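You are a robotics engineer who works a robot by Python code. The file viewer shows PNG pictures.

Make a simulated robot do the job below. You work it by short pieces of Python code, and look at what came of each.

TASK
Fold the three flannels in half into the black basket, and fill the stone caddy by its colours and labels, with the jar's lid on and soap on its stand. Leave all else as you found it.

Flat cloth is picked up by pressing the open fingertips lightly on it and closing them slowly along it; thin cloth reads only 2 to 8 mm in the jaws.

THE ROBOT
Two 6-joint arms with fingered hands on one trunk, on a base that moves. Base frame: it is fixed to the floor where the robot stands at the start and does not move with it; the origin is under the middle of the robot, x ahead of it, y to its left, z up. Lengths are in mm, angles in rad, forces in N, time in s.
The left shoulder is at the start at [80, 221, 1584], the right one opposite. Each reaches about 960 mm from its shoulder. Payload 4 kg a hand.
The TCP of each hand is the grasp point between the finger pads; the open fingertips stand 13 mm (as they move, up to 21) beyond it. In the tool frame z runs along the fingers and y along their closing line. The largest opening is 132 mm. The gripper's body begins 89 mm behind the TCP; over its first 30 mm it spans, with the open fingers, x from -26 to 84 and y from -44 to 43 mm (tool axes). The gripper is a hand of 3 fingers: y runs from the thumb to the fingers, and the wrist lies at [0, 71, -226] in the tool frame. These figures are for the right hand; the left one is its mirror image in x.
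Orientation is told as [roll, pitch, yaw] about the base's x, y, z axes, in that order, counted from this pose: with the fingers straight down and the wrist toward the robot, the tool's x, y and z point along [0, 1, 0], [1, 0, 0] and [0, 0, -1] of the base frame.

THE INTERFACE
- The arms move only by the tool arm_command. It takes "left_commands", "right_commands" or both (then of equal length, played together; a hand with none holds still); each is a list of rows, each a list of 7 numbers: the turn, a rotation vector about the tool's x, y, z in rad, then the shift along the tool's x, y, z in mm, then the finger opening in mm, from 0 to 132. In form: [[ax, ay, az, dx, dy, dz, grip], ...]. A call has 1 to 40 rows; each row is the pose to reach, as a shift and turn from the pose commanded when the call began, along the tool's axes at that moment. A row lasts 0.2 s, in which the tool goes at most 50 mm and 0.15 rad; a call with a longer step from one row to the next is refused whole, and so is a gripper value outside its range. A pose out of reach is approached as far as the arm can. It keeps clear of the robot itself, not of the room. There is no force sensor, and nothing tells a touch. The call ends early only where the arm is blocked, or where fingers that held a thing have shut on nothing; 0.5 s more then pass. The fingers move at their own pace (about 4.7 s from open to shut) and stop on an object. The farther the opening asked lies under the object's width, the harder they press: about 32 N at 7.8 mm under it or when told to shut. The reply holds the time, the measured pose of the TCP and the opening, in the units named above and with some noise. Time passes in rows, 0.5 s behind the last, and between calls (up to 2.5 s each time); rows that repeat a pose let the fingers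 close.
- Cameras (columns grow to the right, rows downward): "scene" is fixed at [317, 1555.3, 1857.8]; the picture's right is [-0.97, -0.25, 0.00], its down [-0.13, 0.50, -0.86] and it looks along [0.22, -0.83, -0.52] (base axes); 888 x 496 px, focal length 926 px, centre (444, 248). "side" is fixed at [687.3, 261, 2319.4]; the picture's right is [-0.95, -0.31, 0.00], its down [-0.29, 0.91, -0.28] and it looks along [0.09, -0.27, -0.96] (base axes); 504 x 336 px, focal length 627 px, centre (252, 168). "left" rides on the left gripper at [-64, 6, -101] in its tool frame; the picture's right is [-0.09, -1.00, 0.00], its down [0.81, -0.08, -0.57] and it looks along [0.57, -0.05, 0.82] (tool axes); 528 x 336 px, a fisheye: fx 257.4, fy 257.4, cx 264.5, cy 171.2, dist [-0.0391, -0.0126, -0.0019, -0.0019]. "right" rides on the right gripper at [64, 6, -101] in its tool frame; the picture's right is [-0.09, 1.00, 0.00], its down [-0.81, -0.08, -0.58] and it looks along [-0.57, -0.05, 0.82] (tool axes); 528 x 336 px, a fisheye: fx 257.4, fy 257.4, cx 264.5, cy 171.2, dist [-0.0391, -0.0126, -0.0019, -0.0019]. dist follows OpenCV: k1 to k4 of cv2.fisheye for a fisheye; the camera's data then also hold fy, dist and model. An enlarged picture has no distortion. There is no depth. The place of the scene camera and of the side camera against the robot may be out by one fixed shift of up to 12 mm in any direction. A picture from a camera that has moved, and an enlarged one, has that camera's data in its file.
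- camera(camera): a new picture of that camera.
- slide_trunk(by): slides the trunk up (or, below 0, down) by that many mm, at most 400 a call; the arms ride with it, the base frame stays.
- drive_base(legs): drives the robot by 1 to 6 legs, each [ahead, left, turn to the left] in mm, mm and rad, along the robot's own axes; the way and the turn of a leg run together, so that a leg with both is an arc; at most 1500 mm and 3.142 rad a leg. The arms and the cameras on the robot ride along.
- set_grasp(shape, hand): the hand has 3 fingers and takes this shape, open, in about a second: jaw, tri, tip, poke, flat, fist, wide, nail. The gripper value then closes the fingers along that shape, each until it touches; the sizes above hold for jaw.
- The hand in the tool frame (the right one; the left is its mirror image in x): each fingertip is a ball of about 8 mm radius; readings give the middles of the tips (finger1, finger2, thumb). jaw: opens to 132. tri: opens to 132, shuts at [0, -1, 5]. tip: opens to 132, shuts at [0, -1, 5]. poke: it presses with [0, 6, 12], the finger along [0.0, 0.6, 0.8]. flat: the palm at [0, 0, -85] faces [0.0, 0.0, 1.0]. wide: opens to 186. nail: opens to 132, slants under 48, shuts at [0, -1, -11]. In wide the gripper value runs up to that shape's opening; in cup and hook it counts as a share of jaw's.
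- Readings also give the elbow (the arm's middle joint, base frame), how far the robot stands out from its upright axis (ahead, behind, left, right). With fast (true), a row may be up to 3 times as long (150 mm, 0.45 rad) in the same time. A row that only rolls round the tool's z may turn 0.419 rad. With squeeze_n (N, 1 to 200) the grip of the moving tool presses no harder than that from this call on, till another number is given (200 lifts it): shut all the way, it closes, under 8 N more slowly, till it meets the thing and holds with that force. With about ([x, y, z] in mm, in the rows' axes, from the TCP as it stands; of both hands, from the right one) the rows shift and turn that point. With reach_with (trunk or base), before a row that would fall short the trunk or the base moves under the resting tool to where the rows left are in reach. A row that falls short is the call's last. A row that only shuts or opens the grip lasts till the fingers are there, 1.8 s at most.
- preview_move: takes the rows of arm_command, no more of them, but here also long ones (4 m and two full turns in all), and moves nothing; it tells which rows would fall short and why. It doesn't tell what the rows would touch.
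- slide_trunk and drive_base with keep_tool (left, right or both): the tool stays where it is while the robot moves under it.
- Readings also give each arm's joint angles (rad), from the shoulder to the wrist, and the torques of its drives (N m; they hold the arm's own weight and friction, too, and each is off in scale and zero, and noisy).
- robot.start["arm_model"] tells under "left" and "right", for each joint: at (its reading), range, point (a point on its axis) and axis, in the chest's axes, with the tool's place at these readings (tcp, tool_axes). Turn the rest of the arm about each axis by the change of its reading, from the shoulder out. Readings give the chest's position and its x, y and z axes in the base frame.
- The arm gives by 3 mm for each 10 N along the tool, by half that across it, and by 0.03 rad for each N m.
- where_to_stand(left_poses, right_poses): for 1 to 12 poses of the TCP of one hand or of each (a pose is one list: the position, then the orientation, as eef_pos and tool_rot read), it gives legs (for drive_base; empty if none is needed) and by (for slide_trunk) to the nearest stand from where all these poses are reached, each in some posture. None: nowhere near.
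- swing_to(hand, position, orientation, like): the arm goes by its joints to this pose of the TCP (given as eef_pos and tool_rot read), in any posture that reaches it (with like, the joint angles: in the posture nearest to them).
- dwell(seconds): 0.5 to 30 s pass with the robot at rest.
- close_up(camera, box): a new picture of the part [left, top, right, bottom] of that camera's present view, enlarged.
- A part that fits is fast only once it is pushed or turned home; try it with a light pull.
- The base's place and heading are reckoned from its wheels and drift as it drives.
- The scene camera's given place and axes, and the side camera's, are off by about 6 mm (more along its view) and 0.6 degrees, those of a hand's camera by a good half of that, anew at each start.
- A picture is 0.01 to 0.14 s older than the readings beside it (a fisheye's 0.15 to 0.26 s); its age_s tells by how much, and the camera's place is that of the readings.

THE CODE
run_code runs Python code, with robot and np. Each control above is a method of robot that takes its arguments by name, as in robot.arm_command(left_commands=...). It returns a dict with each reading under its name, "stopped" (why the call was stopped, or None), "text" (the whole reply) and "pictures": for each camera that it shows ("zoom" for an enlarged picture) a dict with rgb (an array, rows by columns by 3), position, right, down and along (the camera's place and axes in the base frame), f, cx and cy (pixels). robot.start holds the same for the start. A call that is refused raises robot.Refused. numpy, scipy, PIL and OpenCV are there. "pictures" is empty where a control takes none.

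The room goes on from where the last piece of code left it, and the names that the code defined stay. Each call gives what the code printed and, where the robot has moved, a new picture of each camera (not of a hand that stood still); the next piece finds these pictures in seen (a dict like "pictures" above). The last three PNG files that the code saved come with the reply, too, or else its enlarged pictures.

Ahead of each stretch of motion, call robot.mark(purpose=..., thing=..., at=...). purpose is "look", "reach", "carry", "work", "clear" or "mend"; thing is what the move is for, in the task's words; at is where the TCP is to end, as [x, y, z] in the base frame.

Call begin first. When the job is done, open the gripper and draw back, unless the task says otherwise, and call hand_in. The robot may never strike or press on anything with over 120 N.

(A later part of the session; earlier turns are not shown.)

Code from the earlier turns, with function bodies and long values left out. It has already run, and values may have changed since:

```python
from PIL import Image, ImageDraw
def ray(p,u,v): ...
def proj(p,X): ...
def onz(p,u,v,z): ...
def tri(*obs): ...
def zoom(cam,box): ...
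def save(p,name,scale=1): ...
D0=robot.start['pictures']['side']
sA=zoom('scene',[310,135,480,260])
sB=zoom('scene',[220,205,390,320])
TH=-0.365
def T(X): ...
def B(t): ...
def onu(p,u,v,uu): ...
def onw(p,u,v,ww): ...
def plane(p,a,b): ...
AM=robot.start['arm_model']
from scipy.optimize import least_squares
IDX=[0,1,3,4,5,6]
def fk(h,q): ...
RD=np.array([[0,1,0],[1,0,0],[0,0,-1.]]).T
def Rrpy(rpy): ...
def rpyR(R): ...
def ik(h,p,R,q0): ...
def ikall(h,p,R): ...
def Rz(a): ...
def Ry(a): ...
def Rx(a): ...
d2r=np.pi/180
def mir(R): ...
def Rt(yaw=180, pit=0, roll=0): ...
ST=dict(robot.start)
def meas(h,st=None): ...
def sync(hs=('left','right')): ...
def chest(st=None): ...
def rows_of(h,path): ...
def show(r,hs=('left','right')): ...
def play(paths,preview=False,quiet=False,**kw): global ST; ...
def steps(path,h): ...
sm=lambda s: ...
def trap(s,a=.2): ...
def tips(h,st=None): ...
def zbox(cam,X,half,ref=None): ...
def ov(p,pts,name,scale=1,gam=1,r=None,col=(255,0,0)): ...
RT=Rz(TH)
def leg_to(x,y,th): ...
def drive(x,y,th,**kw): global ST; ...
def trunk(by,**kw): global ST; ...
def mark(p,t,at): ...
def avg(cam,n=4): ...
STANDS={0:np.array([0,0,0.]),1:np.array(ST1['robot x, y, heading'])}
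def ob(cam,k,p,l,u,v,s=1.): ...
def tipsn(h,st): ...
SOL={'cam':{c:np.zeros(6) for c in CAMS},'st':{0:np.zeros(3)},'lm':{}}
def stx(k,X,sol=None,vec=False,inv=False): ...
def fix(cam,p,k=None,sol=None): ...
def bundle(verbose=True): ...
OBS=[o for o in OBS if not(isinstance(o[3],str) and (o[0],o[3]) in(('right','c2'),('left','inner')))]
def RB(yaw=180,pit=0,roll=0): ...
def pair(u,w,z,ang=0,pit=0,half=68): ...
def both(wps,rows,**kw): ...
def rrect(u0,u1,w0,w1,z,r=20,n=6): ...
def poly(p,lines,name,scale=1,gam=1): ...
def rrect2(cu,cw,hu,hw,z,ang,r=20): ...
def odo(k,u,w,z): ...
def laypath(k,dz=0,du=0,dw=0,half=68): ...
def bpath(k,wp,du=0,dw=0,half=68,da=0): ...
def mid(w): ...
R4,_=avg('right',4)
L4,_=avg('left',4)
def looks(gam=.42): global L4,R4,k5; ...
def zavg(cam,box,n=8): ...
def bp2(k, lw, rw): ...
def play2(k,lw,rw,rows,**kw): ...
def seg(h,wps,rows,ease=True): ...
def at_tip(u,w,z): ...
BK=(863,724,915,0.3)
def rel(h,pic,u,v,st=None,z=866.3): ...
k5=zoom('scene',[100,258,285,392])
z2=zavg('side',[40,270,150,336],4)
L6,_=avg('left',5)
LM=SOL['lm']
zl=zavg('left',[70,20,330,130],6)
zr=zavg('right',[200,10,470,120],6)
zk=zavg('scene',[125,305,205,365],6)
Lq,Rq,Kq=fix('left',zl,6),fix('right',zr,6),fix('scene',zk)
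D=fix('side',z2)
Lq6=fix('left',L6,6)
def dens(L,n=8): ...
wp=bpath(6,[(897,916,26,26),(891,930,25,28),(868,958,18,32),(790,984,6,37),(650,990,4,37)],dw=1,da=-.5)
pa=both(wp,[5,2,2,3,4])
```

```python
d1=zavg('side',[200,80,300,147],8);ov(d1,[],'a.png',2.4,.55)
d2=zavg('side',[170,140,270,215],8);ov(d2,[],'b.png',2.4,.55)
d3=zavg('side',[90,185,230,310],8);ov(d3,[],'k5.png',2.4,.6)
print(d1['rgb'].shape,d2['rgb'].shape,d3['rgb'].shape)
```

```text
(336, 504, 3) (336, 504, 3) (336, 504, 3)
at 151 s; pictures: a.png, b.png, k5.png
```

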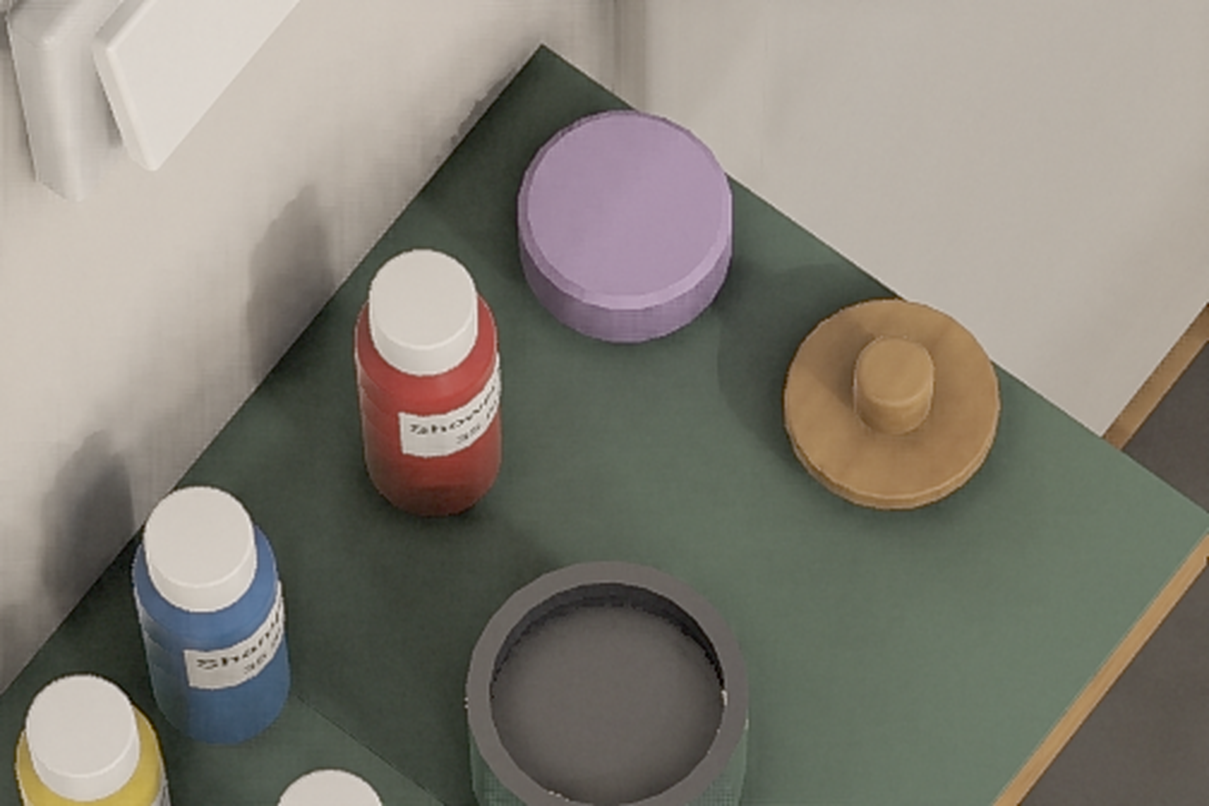

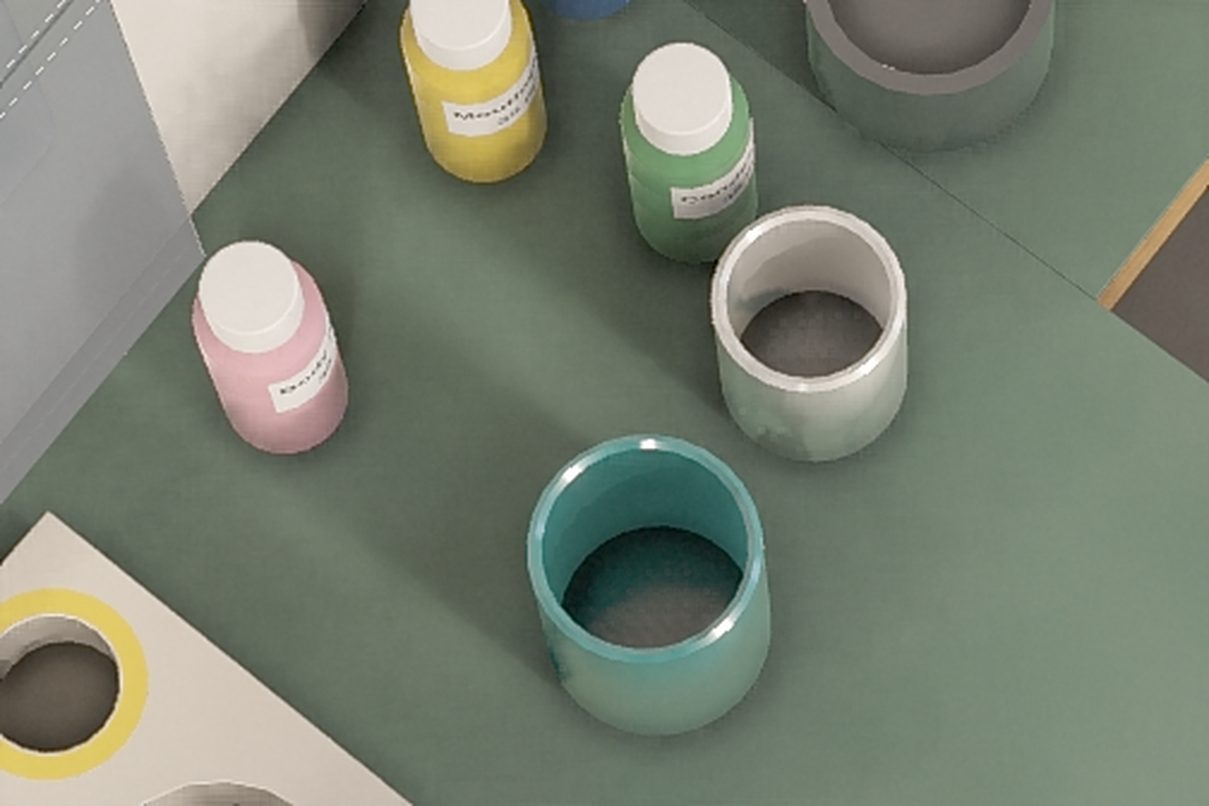

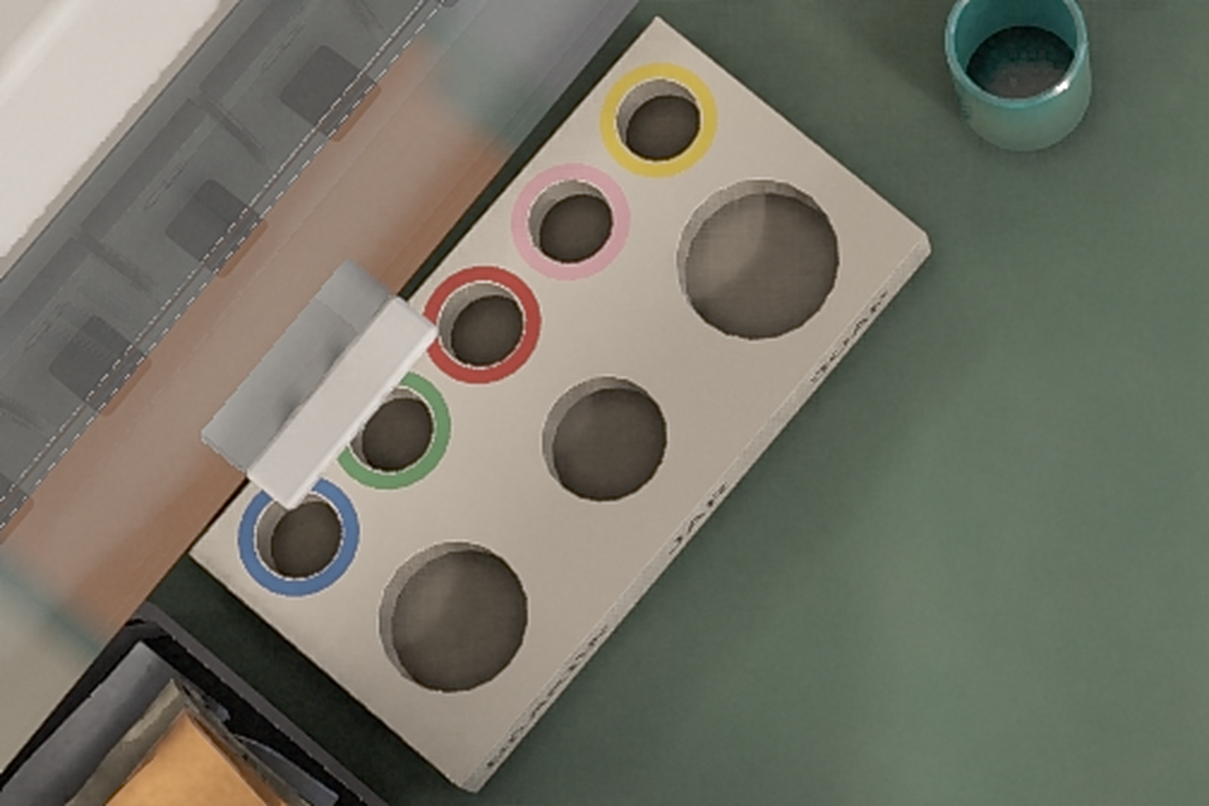

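```python
ov(sA,[],'a.png',1.5,.6);ov(sB,[],'b.png',1.5,.6)
print([ (o[0],o[1],o[3]) for o in OBS if isinstance(o[3],str) and o[3] in('red','blue','soap','lid','stand','jar','beaker','pink')])
```

```text
[('scene', 0, 'red'), ('side', 0, 'red'), ('scene', 0, 'blue'), ('side', 0, 'blue'), ('scene', 0, 'pink'), ('side', 0, 'pink'), ('scene', 0, 'soap'), ('side', 0, 'soap'), ('scene', 0, 'lid'), ('side', 0, 'lid'), ('scene', 0, 'stand'), ('side', 0, 'stand'), ('scene', 0, 'jar'), ('side', 0, 'jar'), ('scene', 0, 'beaker'), ('side', 0, 'beaker'), ('right', 1, 'stand'), ('right', 1, 'jar')]
at 151 s; pictures: a.png, b.png
```

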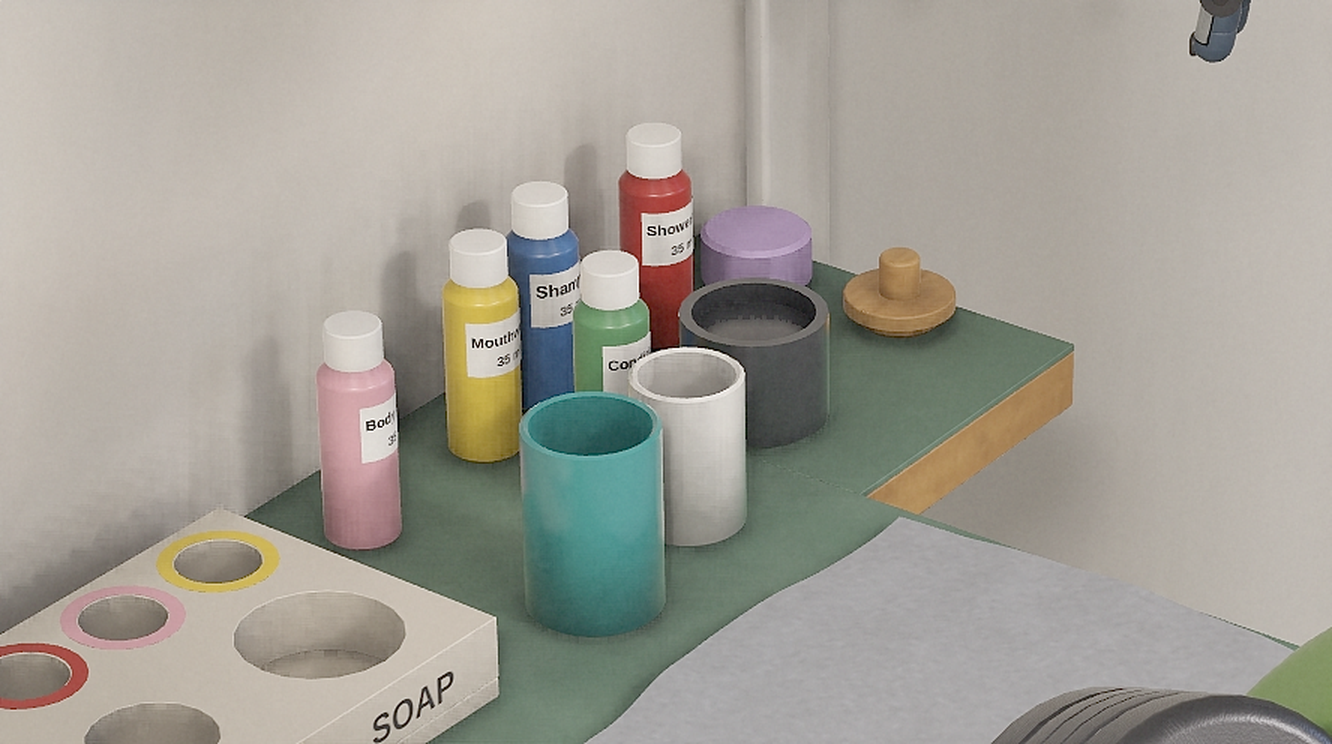

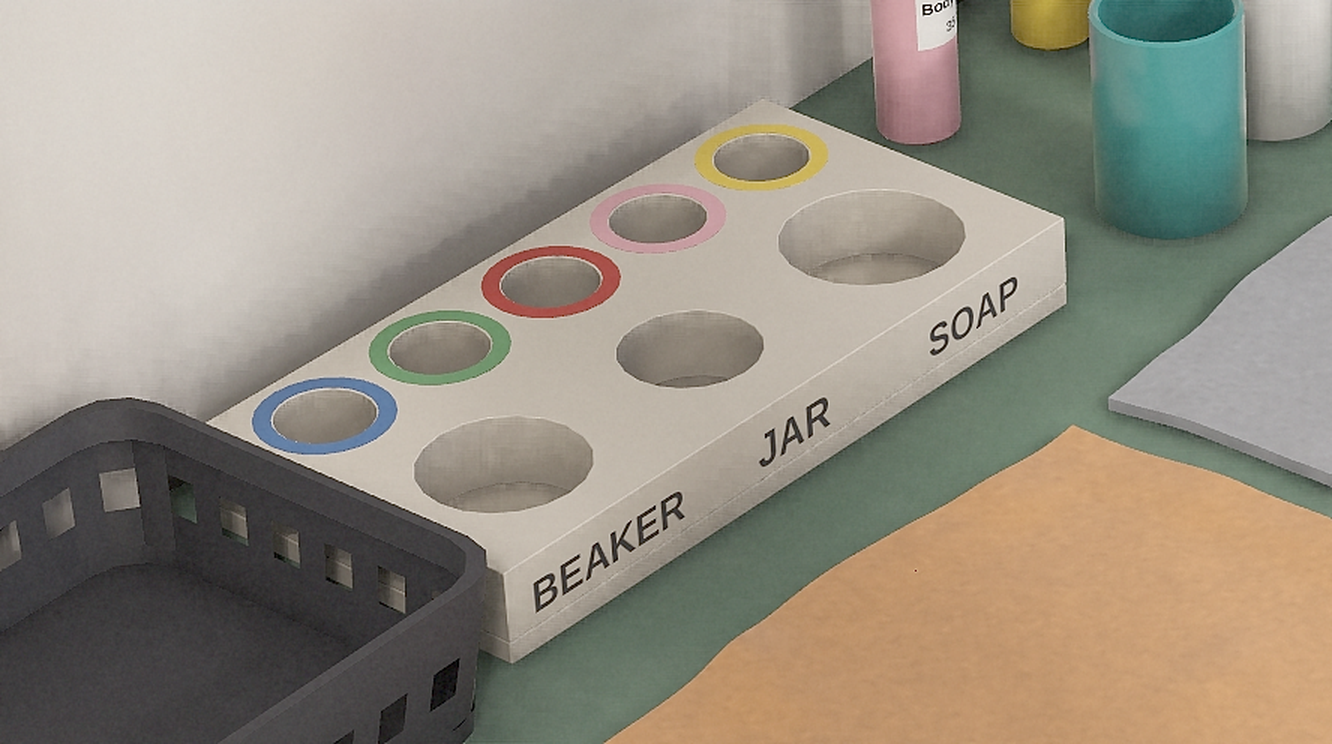

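```python
from scipy.ndimage import map_coordinates, gaussian_filter, gaussian_filter1d
def projN(p,X):
    d=np.array(X,float)-p['position']
    x,y,z=d@p['right'],d@p['down'],d@p['along']
    if p.get('model')=='fisheye':
        r=np.hypot(x,y); t=np.arctan2(r,z); k=p['dist']
        td=t*(1+k[0]*t**2+k[1]*t**4+k[2]*t**6+k[3]*t**8)
        return np.stack([p['cx']+p['f']*td*x/r,p['cy']+p['fy']*td*y/r],-1)
    return np.stack([p['cx']+p['f']*x/z,p['cy']+p['f']*y/z],-1)
def samp(p,X):
    uv=projN(p,X);im=p['rgb'].astype(float)
    return np.stack([map_coordinates(im[...,c],[uv[...,1]-.5,uv[...,0]-.5],order=1,mode='nearest') for c in range(3)],-1)
def circ(c,r,n=48): 
    a=np.arange(n)*2*np.pi/n;return np.array(c)+r*np.stack([np.cos(a),np.sin(a),0*a],-1)
def cfit(p,c,r,dr=2.5,angs=None,it=3):
    c=np.array(c,float);a=np.arange(90)*2*np.pi/90 if angs is None else np.array(angs)*d2r+TH
    e=np.stack([np.cos(a),np.sin(a),0*a],-1)
    for k in range(it):
        rr=r+np.arange(-dr,dr+.01,.05);S=samp(p,c+e[:,None,:]*rr[None,:,None])
        g=np.linalg.norm(gaussian_filter1d(np.log(S+20),4,axis=1,order=1,mode='nearest'),axis=2)
        i=g.argmax(1);P=c+e*rr[i][:,None];w=np.sqrt(np.minimum(g.max(1)/np.median(g.max(1)),1.5))
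        s=least_squares(lambda x:w*(np.linalg.norm(P[:,:2]-x[:2],axis=1)-x[2]),np.r_[c[:2],r],loss='cauchy',f_scale=.25)
        c[:2]=s.x[:2];r=s.x[2];dr=max(1.,dr*.6)
    return c,r,np.median(np.abs(s.fun))
def ortho(p,c,half,z=None,res=.2,gam=.6):
    t=T(c);z=t[2] if z is None else z;n=int(2*half/res);g=(np.arange(n)-n/2+.5)*res
    uu,ww=np.meshgrid(t[0]-g,t[1]-g,indexing='ij')
    X=np.stack([uu,ww,0*uu+z],-1)@RT.T
    return (np.clip(samp(p,X)/255,0,1)**gam*255).astype(np.uint8)
ZS={}
for k in ['hy','hp','hr','hg','hb','hsoap','hjar','hbeaker','pink','yellow','green','blue','red','beaker','jar','stand','soap','lid']:
    c=proj(fix('side',D0),LM[k]);ZS[k]=zavg('side',[c[0]-33,c[1]-22,c[0]+33,c[1]+22],6)
for k,r in dict(hy=16.2,hp=16.2,hr=16.2,hg=16.2,hb=16.2,hsoap=31,hjar=23.5,hbeaker=28,pink=11,yellow=11,green=11,blue=11,red=11,beaker=25,jar=21,stand=30,soap=24).items():
    c,rr,e=cfit(fix('side',ZS[k]),LM[k],r,dr=2);print(k,T(c).round(1),round(2*rr,2),round(e,2))
for k in ['hy','hp','hr','hg','hb']:
    c,rr,e=cfit(fix('side',ZS[k]),LM[k],22.3,dr=2);print(k,'ring',T(c).round(1),round(2*rr,2),round(e,2))
im=np.vstack([np.hstack([ortho(fix('side',ZS[k]),LM[k],40) for k in row]) for row in [['hy','hsoap','hjar'],['pink','stand','jar']]])
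Image.fromarray(im).save('a.png')
```

```text
hy [908.4 351.8 892.7] 30.12 0.07
hp [908.6 399.7 892.7] 30.08 0.06
hr [909.2 447.6 892.8] 30.92 0.11
hg [908.8 495.6 892.8] 29.98 0.06
hb [909.4 543.6 892.8] 30.85 0.13
hsoap [847.5 367.9 892.7] 57.85 0.06
hjar [847.7 450.9 892.7] 43.97 0.06
hbeaker [848.  530.8 892.7] 51.86 0.06
pink [918.3 265.6 947.3] 21.18 0.07
yellow [924.3 189.  947.3] 21.21 0.06
green [874.9 174.  947.6] 21.16 0.06
blue [931.2 145.2 947.5] 21.26 0.09
red [928.9  79.8 946.8] 21.22 0.06
beaker [819.5 254.4 933.2] 49.96 0.05
jar [829.9 187.1 920.2] 42.15 0.05
stand [859.6 108.7 903.1] 55.92 0.06
soap [927.1  19.1 882. ] 43.91 0.07
hy ring [908.5 351.7 892.7] 42.4 0.05
hp ring [908.7 399.7 892.7] 42.62 0.05
hr ring [908.8 447.7 892.8] 42.44 0.05
hg ring [908.9 495.7 892.8] 42.51 0.05
hb ring [909.  543.6 892.8] 42.48 0.05
at 151 s; pictures: a.png
```

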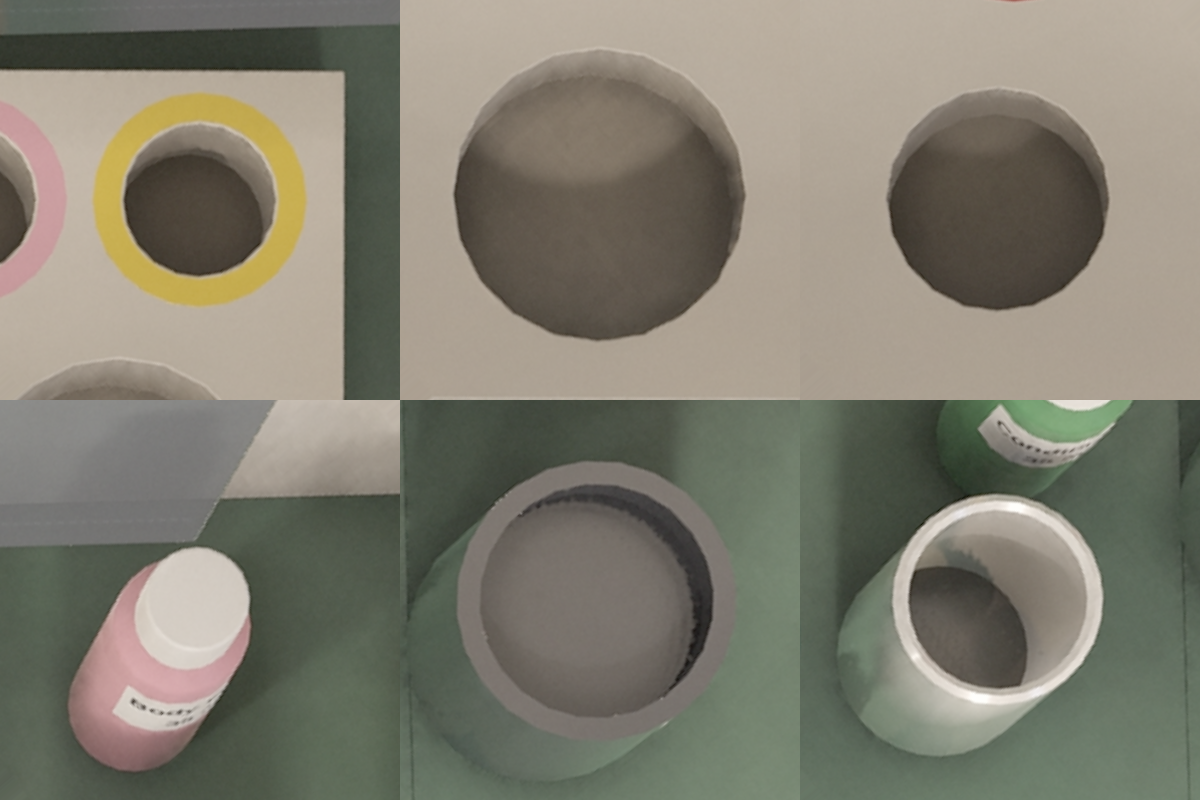

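```python
for k,v in AM['right'].items(): print(k,np.round(np.array(v,float),3).tolist())
print(ST['chest position'],ST['chest axes'],ST['robot x, y, heading'],ST['trunk travel left (down, up)'],ST['stands out'])
print(T(ST['left_elbow']),T(ST['right_elbow']))
zf=zavg('scene',[120,0,400,156],4)
q=fix('scene',zf)
def box(u0,u1,w0,w1,z0,z1): return [dens([B([u0,w0,z]),B([u1,w0,z]),B([u1,w1,z]),B([u0,w1,z])],2) for z in(z0,z1)]
poly(q,[box(867,950,320,690,1228,1400)[0],box(822,867,330,680,1270,1400)[0],box(950,966,50,130,1090,1170)[0],box(950,966,50,130,1090,1170)[1]],'a.png',1.5,.7)
zs=zavg('side',[0,50,260,336],4);poly(fix('side',zs),[box(867,950,320,690,1228,1400)[0],box(822,867,330,680,1270,1400)[0],box(950,966,50,130,1090,1170)[0],box(950,966,50,130,1090,1170)[1]],'b.png',2.4,.7)
```

```text
at [0.155, 0.768, 0.0, 0.567, -0.113, -2.022, -0.17]
range [[-1.868, 1.868], [-1.152, 2.164], [0.0, 0.0], [0.035, 2.566], [-2.862, 2.862], [-2.007, 2.007], [-3.002, 3.002]]
point [[74.6, -222.1, 103.8], [75.0, -222.0, 0.2], [152.4, -234.0, -80.5], [360.0, -266.3, -242.4], [456.5, -281.3, -304.6], [680.1, -316.2, -358.3], [635.4, -316.3, -412.1]]
axis [[0.003, 0.001, -1.0], [-0.155, -0.988, -0.001], [0.0, 0.0, 0.0], [-0.155, -0.988, -0.001], [0.961, -0.15, -0.231], [-0.128, -0.986, 0.108], [-0.638, -0.002, -0.77]]
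slides [0.0, 0.0, 0.0, 0.0, 0.0, 0.0, 0.0]
tcp [610.8, -316.4, -584.3]
tool_axes [[-0.002, 1.0, -0.0], [1.0, 0.002, 0.006], [0.006, -0.0, -1.0]]
[456.8, 598.3, 1463.6] [[0.9349, -0.355, -0.0014], [0.355, 0.9349, -0.0001], [0.0013, -0.0004, 1.0]] [454.6, 598.3, -0.364] [-716.0, 124.0] [510.0, 290.0, 320.0, 320.0]
[ 281.2   947.81 1087.  ] [ 286.11  497.93 1087.  ]
at 151 s; pictures: a.png, b.png
```

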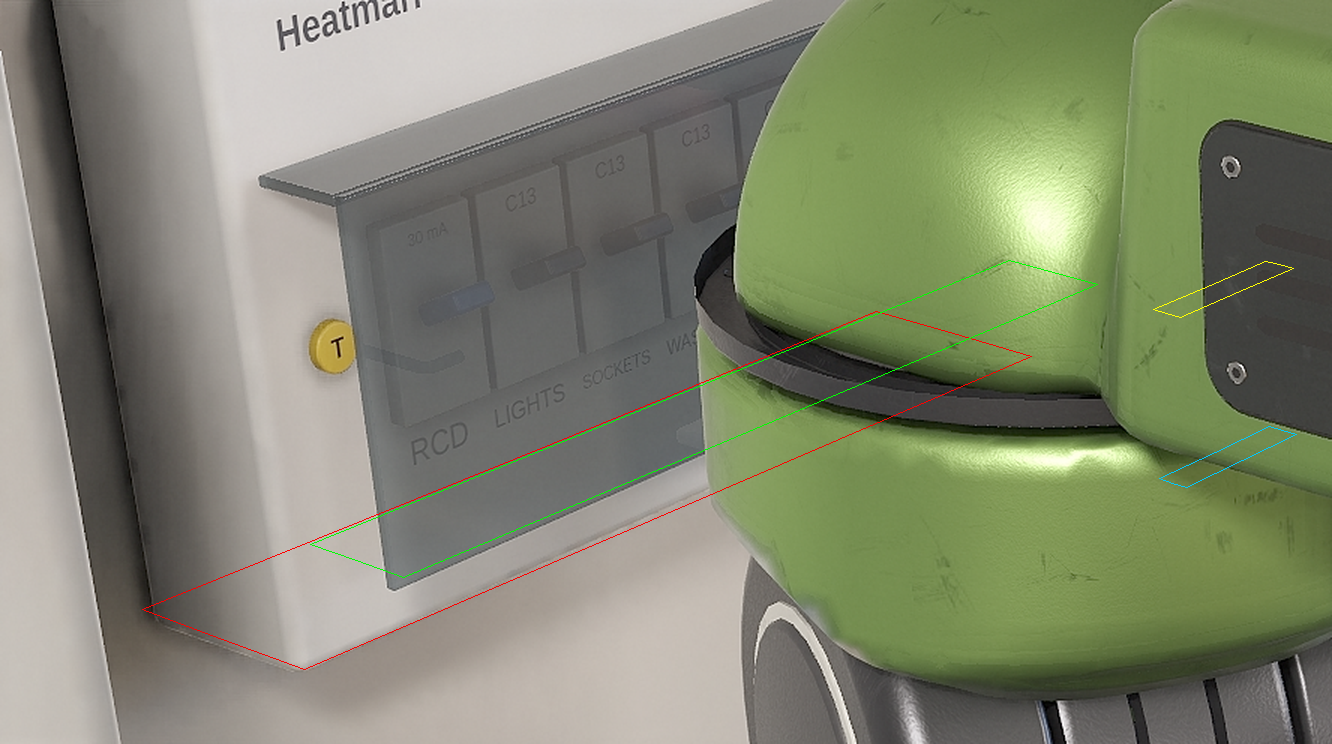

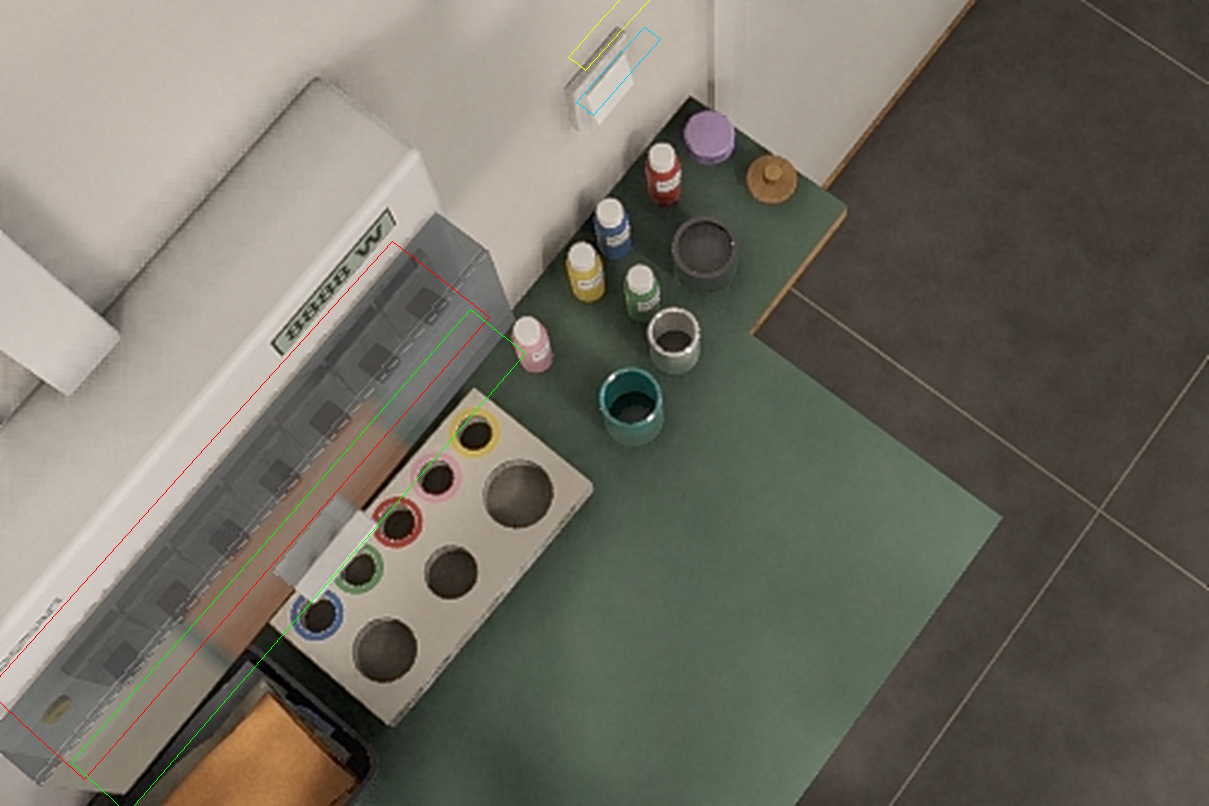

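```python
def RC(yaw,tilt,roll=0): return RT@Rz(yaw*d2r)@RD@Ry(-tilt*d2r)@Rx(roll*d2r)
def wallu(w): return 969-25*w/862
def boxd(P,lo,hi): return np.linalg.norm(np.maximum(np.maximum(np.array(lo)-P,P-np.array(hi)),0),axis=-1)
def envd(P):
    P=np.atleast_2d(P)
    return np.stack([wallu(P[:,1])-P[:,0],boxd(P,[865,318,1226],[970,692,1500]),boxd(P,[820,325,1260],[870,692,1400]),boxd(P,[806,470,1260],[830,545,1285]),boxd(P,[946,45,1085],[970,135,1175]),boxd(P,[500,127,820],[970,862,860.4])],1)
def solve(h,X,R,bu,bw,bh,cz,q0):
    C=B([bu+2,bw,cz]);M=Rz(TH+bh*d2r)
    q,e=ik(h,M.T@(X-C),M.T@R,q0);_,_,pts,axs=fk(h,q)
    return q,e,np.array([T(C+M@p) for p in pts]),np.array([RT.T@M@a for a in axs])
def armclear(pts,axs):
    wr=np.array([pts[5]+axs[5]*s for s in(-12,0,12)]);fa=np.array([pts[3]+(pts[5]-pts[3])*t for t in np.linspace(0,.9,10)])
    return min((envd(wr)-42).min(),(envd(fa)-np.linspace(65,40,10)[:,None]).min())
tg=[(909,544,980),(909,352,980),(909,544,946),(929,80,940),(931,145,1035),(927,19,875),(820,254,925),(848,531,905),(860,15,880)]
rg=np.array(AM['right']['range'])
res=[]
for yaw,tilt in[(90,25),(110,15),(120,12),(120,18),(135,10),(135,15)]:
    best=[]
    for bu in(200,260):
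      for bw in(400,500,600):
        for bh in (0,-20):
          for cz in(1340,1464,1580):
            q0=[-.3,.3,0,1.4,-.6,-1,-1.5];m=9;cl=99;ok=True
            for t in tg:
                q,e,pts,axs=solve('right',B(t),RC(yaw,tilt),bu,bw,bh,cz,q0)
                if e>1: ok=False;break
                q0=q;m=min(m,np.minimum(q-rg[:,0],rg[:,1]-q)[IDX].min());cl=min(cl,armclear(pts,axs))
            if ok: best.append((round(m,2),round(cl),bu,bw,bh,cz))
    print(yaw,tilt,sorted(best)[::-1][:8],len(best))
```

```text
90 25 [(np.float64(0.38), 15, 200, 500, 0, 1464), (np.float64(0.27), 17, 260, 600, 0, 1464), (np.float64(0.27), 14, 260, 400, 0, 1464), (np.float64(0.23), 16, 260, 500, 0, 1464), (np.float64(0.2), 19, 260, 600, -20, 1340), (np.float64(0.18), 17, 260, 500, -20, 1340), (np.float64(0.16), 20, 200, 600, 0, 1340), (np.float64(0.16), 15, 200, 400, 0, 1340)] 12
110 15 [(np.float64(0.46), -5, 200, 500, 0, 1464), (np.float64(0.39), -3, 260, 600, 0, 1464), (np.float64(0.39), -7, 260, 400, 0, 1464), (np.float64(0.36), -5, 260, 500, 0, 1464), (np.float64(0.31), -2, 260, 600, -20, 1340), (np.float64(0.3), -4, 260, 500, -20, 1340), (np.float64(0.27), -1, 200, 600, 0, 1340), (np.float64(0.27), -6, 200, 400, 0, 1340)] 12
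120 12 [(np.float64(0.46), -10, 260, 400, 0, 1464), (np.float64(0.43), -9, 260, 500, 0, 1464), (np.float64(0.42), -7, 260, 600, 0, 1464), (np.float64(0.38), -9, 200, 500, 0, 1464), (np.float64(0.37), -6, 260, 600, -20, 1340), (np.float64(0.37), -8, 260, 500, -20, 1340), (np.float64(0.33), -5, 200, 600, 0, 1340), (np.float64(0.33), -7, 200, 500, 0, 1340)] 12
120 18 [(np.float64(0.55), 11, 200, 500, 0, 1464), (np.float64(0.5), 10, 260, 400, 0, 1464), (np.float64(0.49), 12, 260, 500, 0, 1464), (np.float64(0.42), 15, 260, 600, -20, 1340), (np.float64(0.42), 13, 260, 500, -20, 1340), (np.float64(0.42), 11, 260, 400, -20, 1340), (np.float64(0.38), 15, 200, 600, 0, 1340), (np.float64(0.38), 12, 200, 500, -20, 1340)] 15
135 10 [(np.float64(0.46), -9, 260, 400, 0, 1464), (np.float64(0.43), -8, 200, 400, 0, 1340), (np.float64(0.32), -8, 260, 400, 0, 1340), (np.float64(0.31), -7, 260, 500, -20, 1340), (np.float64(0.28), -8, 200, 500, 0, 1464), (np.float64(0.27), -6, 200, 500, 0, 1340), (np.float64(0.24), -8, 260, 500, 0, 1464), (np.float64(0.21), -6, 260, 500, 0, 1340)] 13
135 15 [(np.float64(0.47), 6, 260, 400, -20, 1340), (np.float64(0.44), 6, 200, 400, 0, 1340), (np.float64(0.43), 5, 260, 400, 0, 1464), (np.float64(0.36), 7, 260, 400, 0, 1340), (np.float64(0.3), 8, 260, 500, -20, 1340), (np.float64(0.27), 6, 200, 500, 0, 1464), (np.float64(0.26), 8, 200, 500, 0, 1340), (np.float64(0.21), 8, 260, 500, 0, 1340)] 12
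at 151 s; pictures: none, as the robot has not moved
```

```python
poses={'yellow':((924,189,944),120,19),'yellowup':((915,200,1035),120,19),'red':((929,80,944),120,19),'redup':((900,80,1035),120,19),'blue':((931,145,944),120,19),'hy':((909,352,981),120,19),'hb':((909,544,981),120,19),'hbdown':((909,544,950),120,19),
 'beaker':((820,254,926),120,5),'hbeaker':((848,531,965),120,5),'hbeaker0':((848,531,965),135,0),'jar':((830,187,913),120,5),'hjar':((848,451,952),120,5),'stand':((860,108,898),120,5),'hsoap':((848,368,935),120,5),'soap':((927,19,880),105,14),'soap2':((848,368,925),105,14),'lid':((860,15,886),135,0),'lid2':((848,451,960),135,0),'lid3':((848,451,960),120,0)}
for bu,bw in((215,480),(240,480)):
  q0=[-.3,.3,0,1.4,-.6,-1,-1.5];print(bu,bw)
  for k,(t,y,tl) in poses.items():
    q,e,pts,axs=solve('right',B(t),RC(y,tl),bu,bw,0,1464,q0);q0=q
    print(' ',k,round(e,1),q[IDX].round(2),'clear',round(armclear(pts,axs)),'elbow',pts[3].round(),'wrist',pts[5].round())
q,e,pts,axs=solve('left',B((670,690,1000)),RT@Rz(225*d2r)@RD,225,480,0,1464,[-.3,.3,0,1.4,-.6,-1,-1.5]);print(q,e,pts[3],pts[5],armclear(pts,axs))
sI=zavg('scene',[300,150,450,235],1) if False else sA
qs=fix('scene',sA)
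def cyl(c,r,z0,z1): return [circ(np.r_[c[:2],z],r) for z in(z0,z1)]
L=cyl(LM['pink'],14,860.4,929)+cyl(LM['pink'],10.6,931,947.4)+cyl(LM['soap'],22,860.4,880.4)+cyl(LM['stand'],28,860.4,903)+cyl(LM['stand'],23,895,903)+cyl(LM['lid'],7.5,874,889.3)+cyl(LM['lid'],22,867,873)+cyl(LM['lid'],17.5,860.4,867)
poly(qs,L,'a.png',1.5,.6)
poly(fix('side',d1),L,'b.png',2.4,.55)
```

```text
215 480
  yellow 0.0 [ 0.08  0.43  1.3  -0.45 -1.11 -1.99] clear 83 elbow [ 483.  242. 1140.] wrist [ 825.  213. 1157.]
  yellowup 0.0 [ 0.06  0.45  1.54 -0.42 -1.35 -2.08] clear 49 elbow [ 489.  246. 1143.] wrist [ 816.  224. 1248.]
  red 0.0 [ 0.28  0.51  1.18 -0.33 -0.99 -2.17] clear 70 elbow [ 499.  199. 1155.] wrist [ 830.  104. 1157.]
  redup 0.0 [ 0.29  0.47  1.51 -0.27 -1.27 -2.28] clear 115 elbow [ 487.  200. 1147.] wrist [ 801.  104. 1248.]
  blue 0.0 [ 0.16  0.47  1.24 -0.4  -1.06 -2.06] clear 77 elbow [ 493.  225. 1147.] wrist [ 832.  169. 1157.]
  hy 0.0 [-0.22  0.43  1.41 -0.59 -1.35 -1.76] clear 18 elbow [ 479.  301. 1140.] wrist [ 810.  376. 1194.]
  hb 0.0 [-0.54  0.66  1.03 -0.71 -1.42 -1.42] clear 14 elbow [ 515.  392. 1191.] wrist [ 810.  568. 1194.]
  hbdown 0.0 [-0.54  0.66  0.93 -0.72 -1.35 -1.36] clear 32 elbow [ 516.  392. 1193.] wrist [ 810.  568. 1163.]
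  beaker 0.0 [-0.1   0.27  1.52 -0.6  -1.42 -1.99] clear 77 elbow [ 427.  272. 1113.] wrist [ 768.  305. 1151.]
  hbeaker 0.0 [-0.57  0.64  1.05 -0.7  -1.63 -1.55] clear 24 elbow [ 507.  396. 1187.] wrist [ 796.  582. 1190.]
  hbeaker0 0.0 [-0.57  0.64  1.04 -0.68 -1.52 -1.81] clear 22 elbow [ 508.  396. 1188.] wrist [ 798.  581. 1191.]
  jar 0.0 [ 0.04  0.28  1.46 -0.55 -1.31 -2.08] clear 103 elbow [ 435.  252. 1115.] wrist [ 778.  238. 1138.]
  hjar 0.0 [-0.45  0.51  1.23 -0.69 -1.59 -1.68] clear 34 elbow [ 487.  352. 1156.] wrist [ 796.  502. 1177.]
  stand 0.0 [ 0.19  0.4   1.25 -0.51 -1.15 -2.16] clear 98 elbow [ 470.  224. 1134.] wrist [ 808.  159. 1123.]
  hsoap 0.0 [-0.31  0.41  1.34 -0.66 -1.51 -1.79] clear 48 elbow [ 469.  315. 1136.] wrist [ 796.  419. 1160.]
  soap 0.0 [ 0.32  0.67  0.73 -0.6  -0.9  -1.8 ] clear 46 elbow [ 542.  176. 1194.] wrist [ 856.   73. 1099.]
  soap2 0.0 [-0.33  0.36  1.37 -0.71 -1.55 -1.47] clear 72 elbow [ 452.  312. 1127.] wrist [ 777.  422. 1144.]
  lid 0.0 [ 0.36  0.49  1.07 -0.34 -0.94 -2.6 ] clear 90 elbow [ 490.  185. 1152.] wrist [ 810.   65. 1112.]
  lid2 0.0 [-0.45  0.51  1.25 -0.65 -1.51 -1.95] clear 25 elbow [ 489.  352. 1157.] wrist [ 798.  501. 1186.]
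  lid3 0.0 [-0.45  0.57  1.15 -0.7  -1.65 -1.72] clear 17 elbow [ 504.  361. 1170.] wrist [ 813.  512. 1186.]
240 480
  yellow 0.0 [ 0.09  0.36  1.41 -0.44 -1.14 -2.01] clear 83 elbow [ 484.  244. 1127.] wrist [ 825.  213. 1157.]
  yellowup 0.0 [ 0.07  0.38  1.64 -0.41 -1.38 -2.1 ] clear 49 elbow [ 493.  246. 1131.] wrist [ 816.  224. 1248.]
  red 0.0 [ 0.29  0.43  1.3  -0.31 -1.03 -2.2 ] clear 70 elbow [ 501.  203. 1140.] wrist [ 830.  104. 1157.]
  redup 0.0 [ 0.31  0.4   1.61 -0.26 -1.3  -2.31] clear 115 elbow [ 492.  203. 1135.] wrist [ 801.  104. 1248.]
  blue 0.0 [ 0.17  0.39  1.36 -0.39 -1.09 -2.08] clear 77 elbow [ 494.  228. 1133.] wrist [ 832.  169. 1157.]
  hy 0.0 [-0.24  0.36  1.51 -0.59 -1.39 -1.77] clear 18 elbow [ 482.  298. 1128.] wrist [ 810.  376. 1194.]
  hb 0.0 [-0.56  0.58  1.16 -0.71 -1.47 -1.44] clear 14 elbow [ 520.  385. 1173.] wrist [ 810.  568. 1194.]
  hbdown 0.0 [-0.56  0.58  1.07 -0.72 -1.41 -1.38] clear 33 elbow [ 519.  385. 1173.] wrist [ 810.  568. 1163.]
  beaker 0.0 [-0.1   0.2   1.62 -0.6  -1.44 -2.  ] clear 77 elbow [ 429.  270. 1104.] wrist [ 768.  305. 1151.]
  hbeaker 0.0 [-0.6   0.57  1.17 -0.71 -1.68 -1.57] clear 24 elbow [ 512.  390. 1169.] wrist [ 796.  582. 1190.]
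  hbeaker0 0.0 [-0.59  0.57  1.16 -0.68 -1.58 -1.83] clear 22 elbow [ 513.  389. 1170.] wrist [ 798.  581. 1191.]
  jar 0.0 [ 0.04  0.22  1.55 -0.55 -1.33 -2.09] clear 103 elbow [ 435.  253. 1106.] wrist [ 778.  238. 1138.]
  hjar 0.0 [-0.47  0.44  1.34 -0.69 -1.63 -1.69] clear 34 elbow [ 491.  347. 1142.] wrist [ 796.  502. 1177.]
  stand 0.0 [ 0.2   0.32  1.36 -0.5  -1.18 -2.19] clear 98 elbow [ 470.  227. 1121.] wrist [ 808.  159. 1123.]
  hsoap 0.0 [-0.33  0.34  1.44 -0.66 -1.55 -1.8 ] clear 48 elbow [ 471.  310. 1124.] wrist [ 796.  419. 1160.]
  soap 0.0 [ 0.33  0.56  0.92 -0.56 -0.95 -1.87] clear 45 elbow [ 537.  183. 1168.] wrist [ 856.   73. 1099.]
  soap2 0.0 [-0.34  0.29  1.47 -0.71 -1.58 -1.48] clear 72 elbow [ 454.  307. 1117.] wrist [ 777.  422. 1144.]
  lid 0.0 [ 0.37  0.41  1.19 -0.32 -0.98 -2.64] clear 90 elbow [ 491.  190. 1137.] wrist [ 810.   65. 1112.]
  lid2 0.0 [-0.47  0.45  1.35 -0.66 -1.55 -1.96] clear 25 elbow [ 493.  347. 1143.] wrist [ 798.  501. 1186.]
  lid3 0.0 [-0.47  0.5   1.27 -0.7  -1.69 -1.74] clear 17 elbow [ 508.  356. 1154.] wrist [ 813.  512. 1186.]
[-0.19 -0.08  0.    2.17 -0.56 -1.64 -2.34] 4.4395416323775895e-13 [ 310.2   698.62 1087.77] [ 619.98  639.99 1225.68] 160.7291229318811
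at 151 s; pictures: a.png, b.png
```

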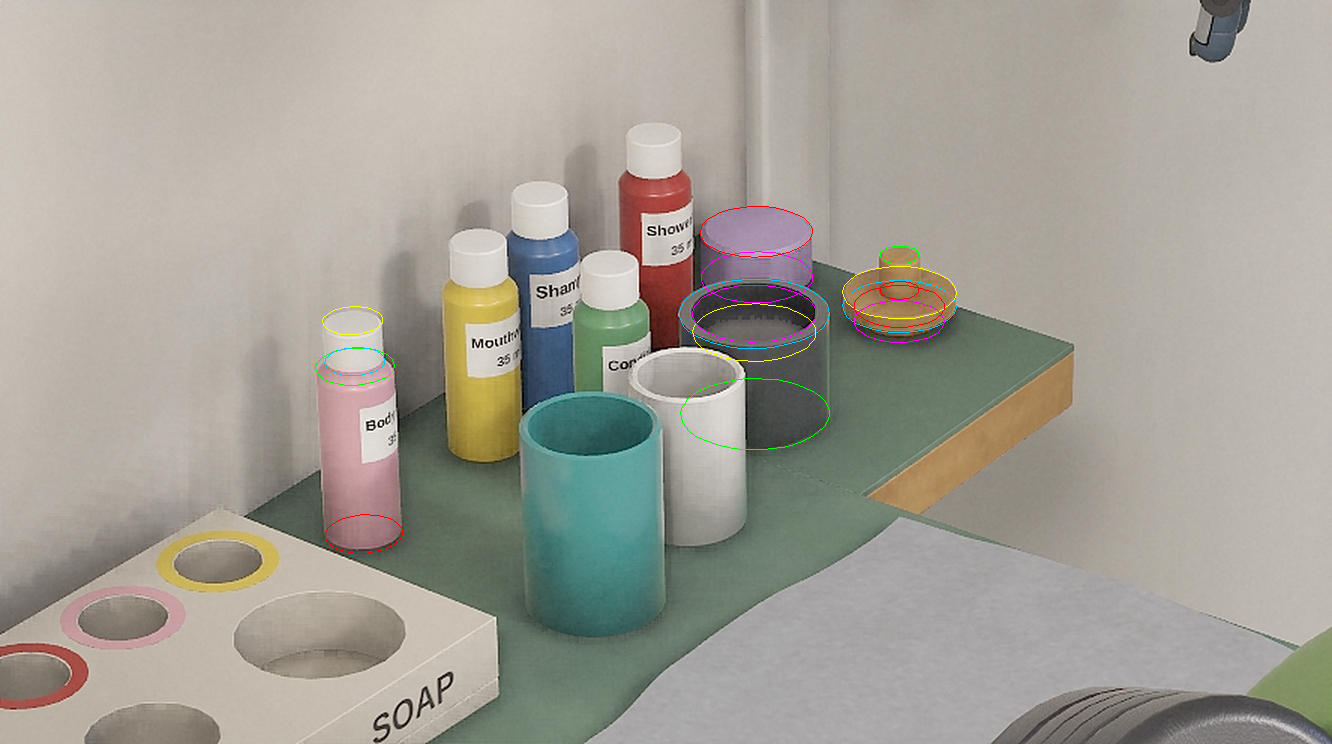

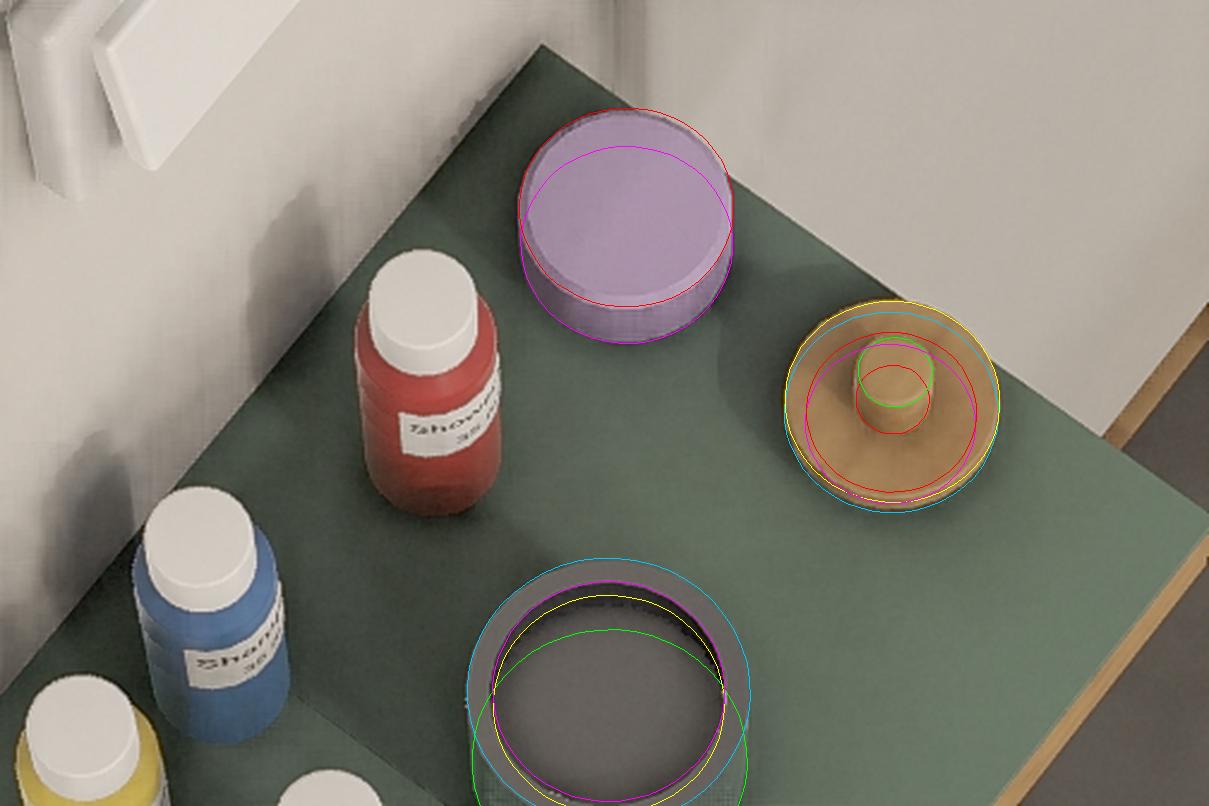

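```python
bt=B([228,475,0])
mark('reach','yellow bottle',B([668,412,990]))
r=drive(bt[0],bt[1],TH)
STANDS[7]=np.array(ST['robot x, y, heading'],float);SOL['st'][7]=SOL['st'][5].copy()
print(T(np.r_[STANDS[7][:2],0]))
R7,_=avg('right',5);L7,_=avg('left',5)
names=['hy','hp','hr','hg','hb','hsoap','hjar','hbeaker','c1','c2','c3','beaker','tfr']
ov(fix('right',R7,7),[LM[k] for k in names],'a.png',2.5,.5);ov(fix('left',L7,7),[LM[k] for k in names],'b.png',2.5,.5)
```

```text
t 153.0 stopped: None base [382.2, 366.1, -0.367] chest z 1463.6
  left T [667.6  548.75 990.2 ] err [0. 0. 0.] rot [0.0, 0.0, 0.0] w 35.2 tips [[-12.1, 27.1, 4.3], [12.2, 26.6, 5.8], [-0.3, -27.0, 4.5]] 
     q [-0.504, -0.129, 0.0, 2.178, -0.358, -1.36, -2.683] tq [0.03, 6.52, -0.26, 6.85, -0.39, 0.55, -0.12]
  right T [668.87 412.64 989.8 ] err [0. 0. 0.] rot [0.0, 0.0, 0.0] w 37.0 tips [[12.3, 27.0, 5.6], [-11.6, 26.2, 5.0], [0.3, -27.9, 4.8]] 
     q [-0.52, -0.117, 0.0, 2.166, -0.36, -1.36, -2.681] tq [-0.01, 6.66, -0.55, 7.24, -0.07, 0.7, -0.01]
[226.34 478.41   0.  ]
at 153 s; pictures: scene, right, left, side, a.png, b.png
```

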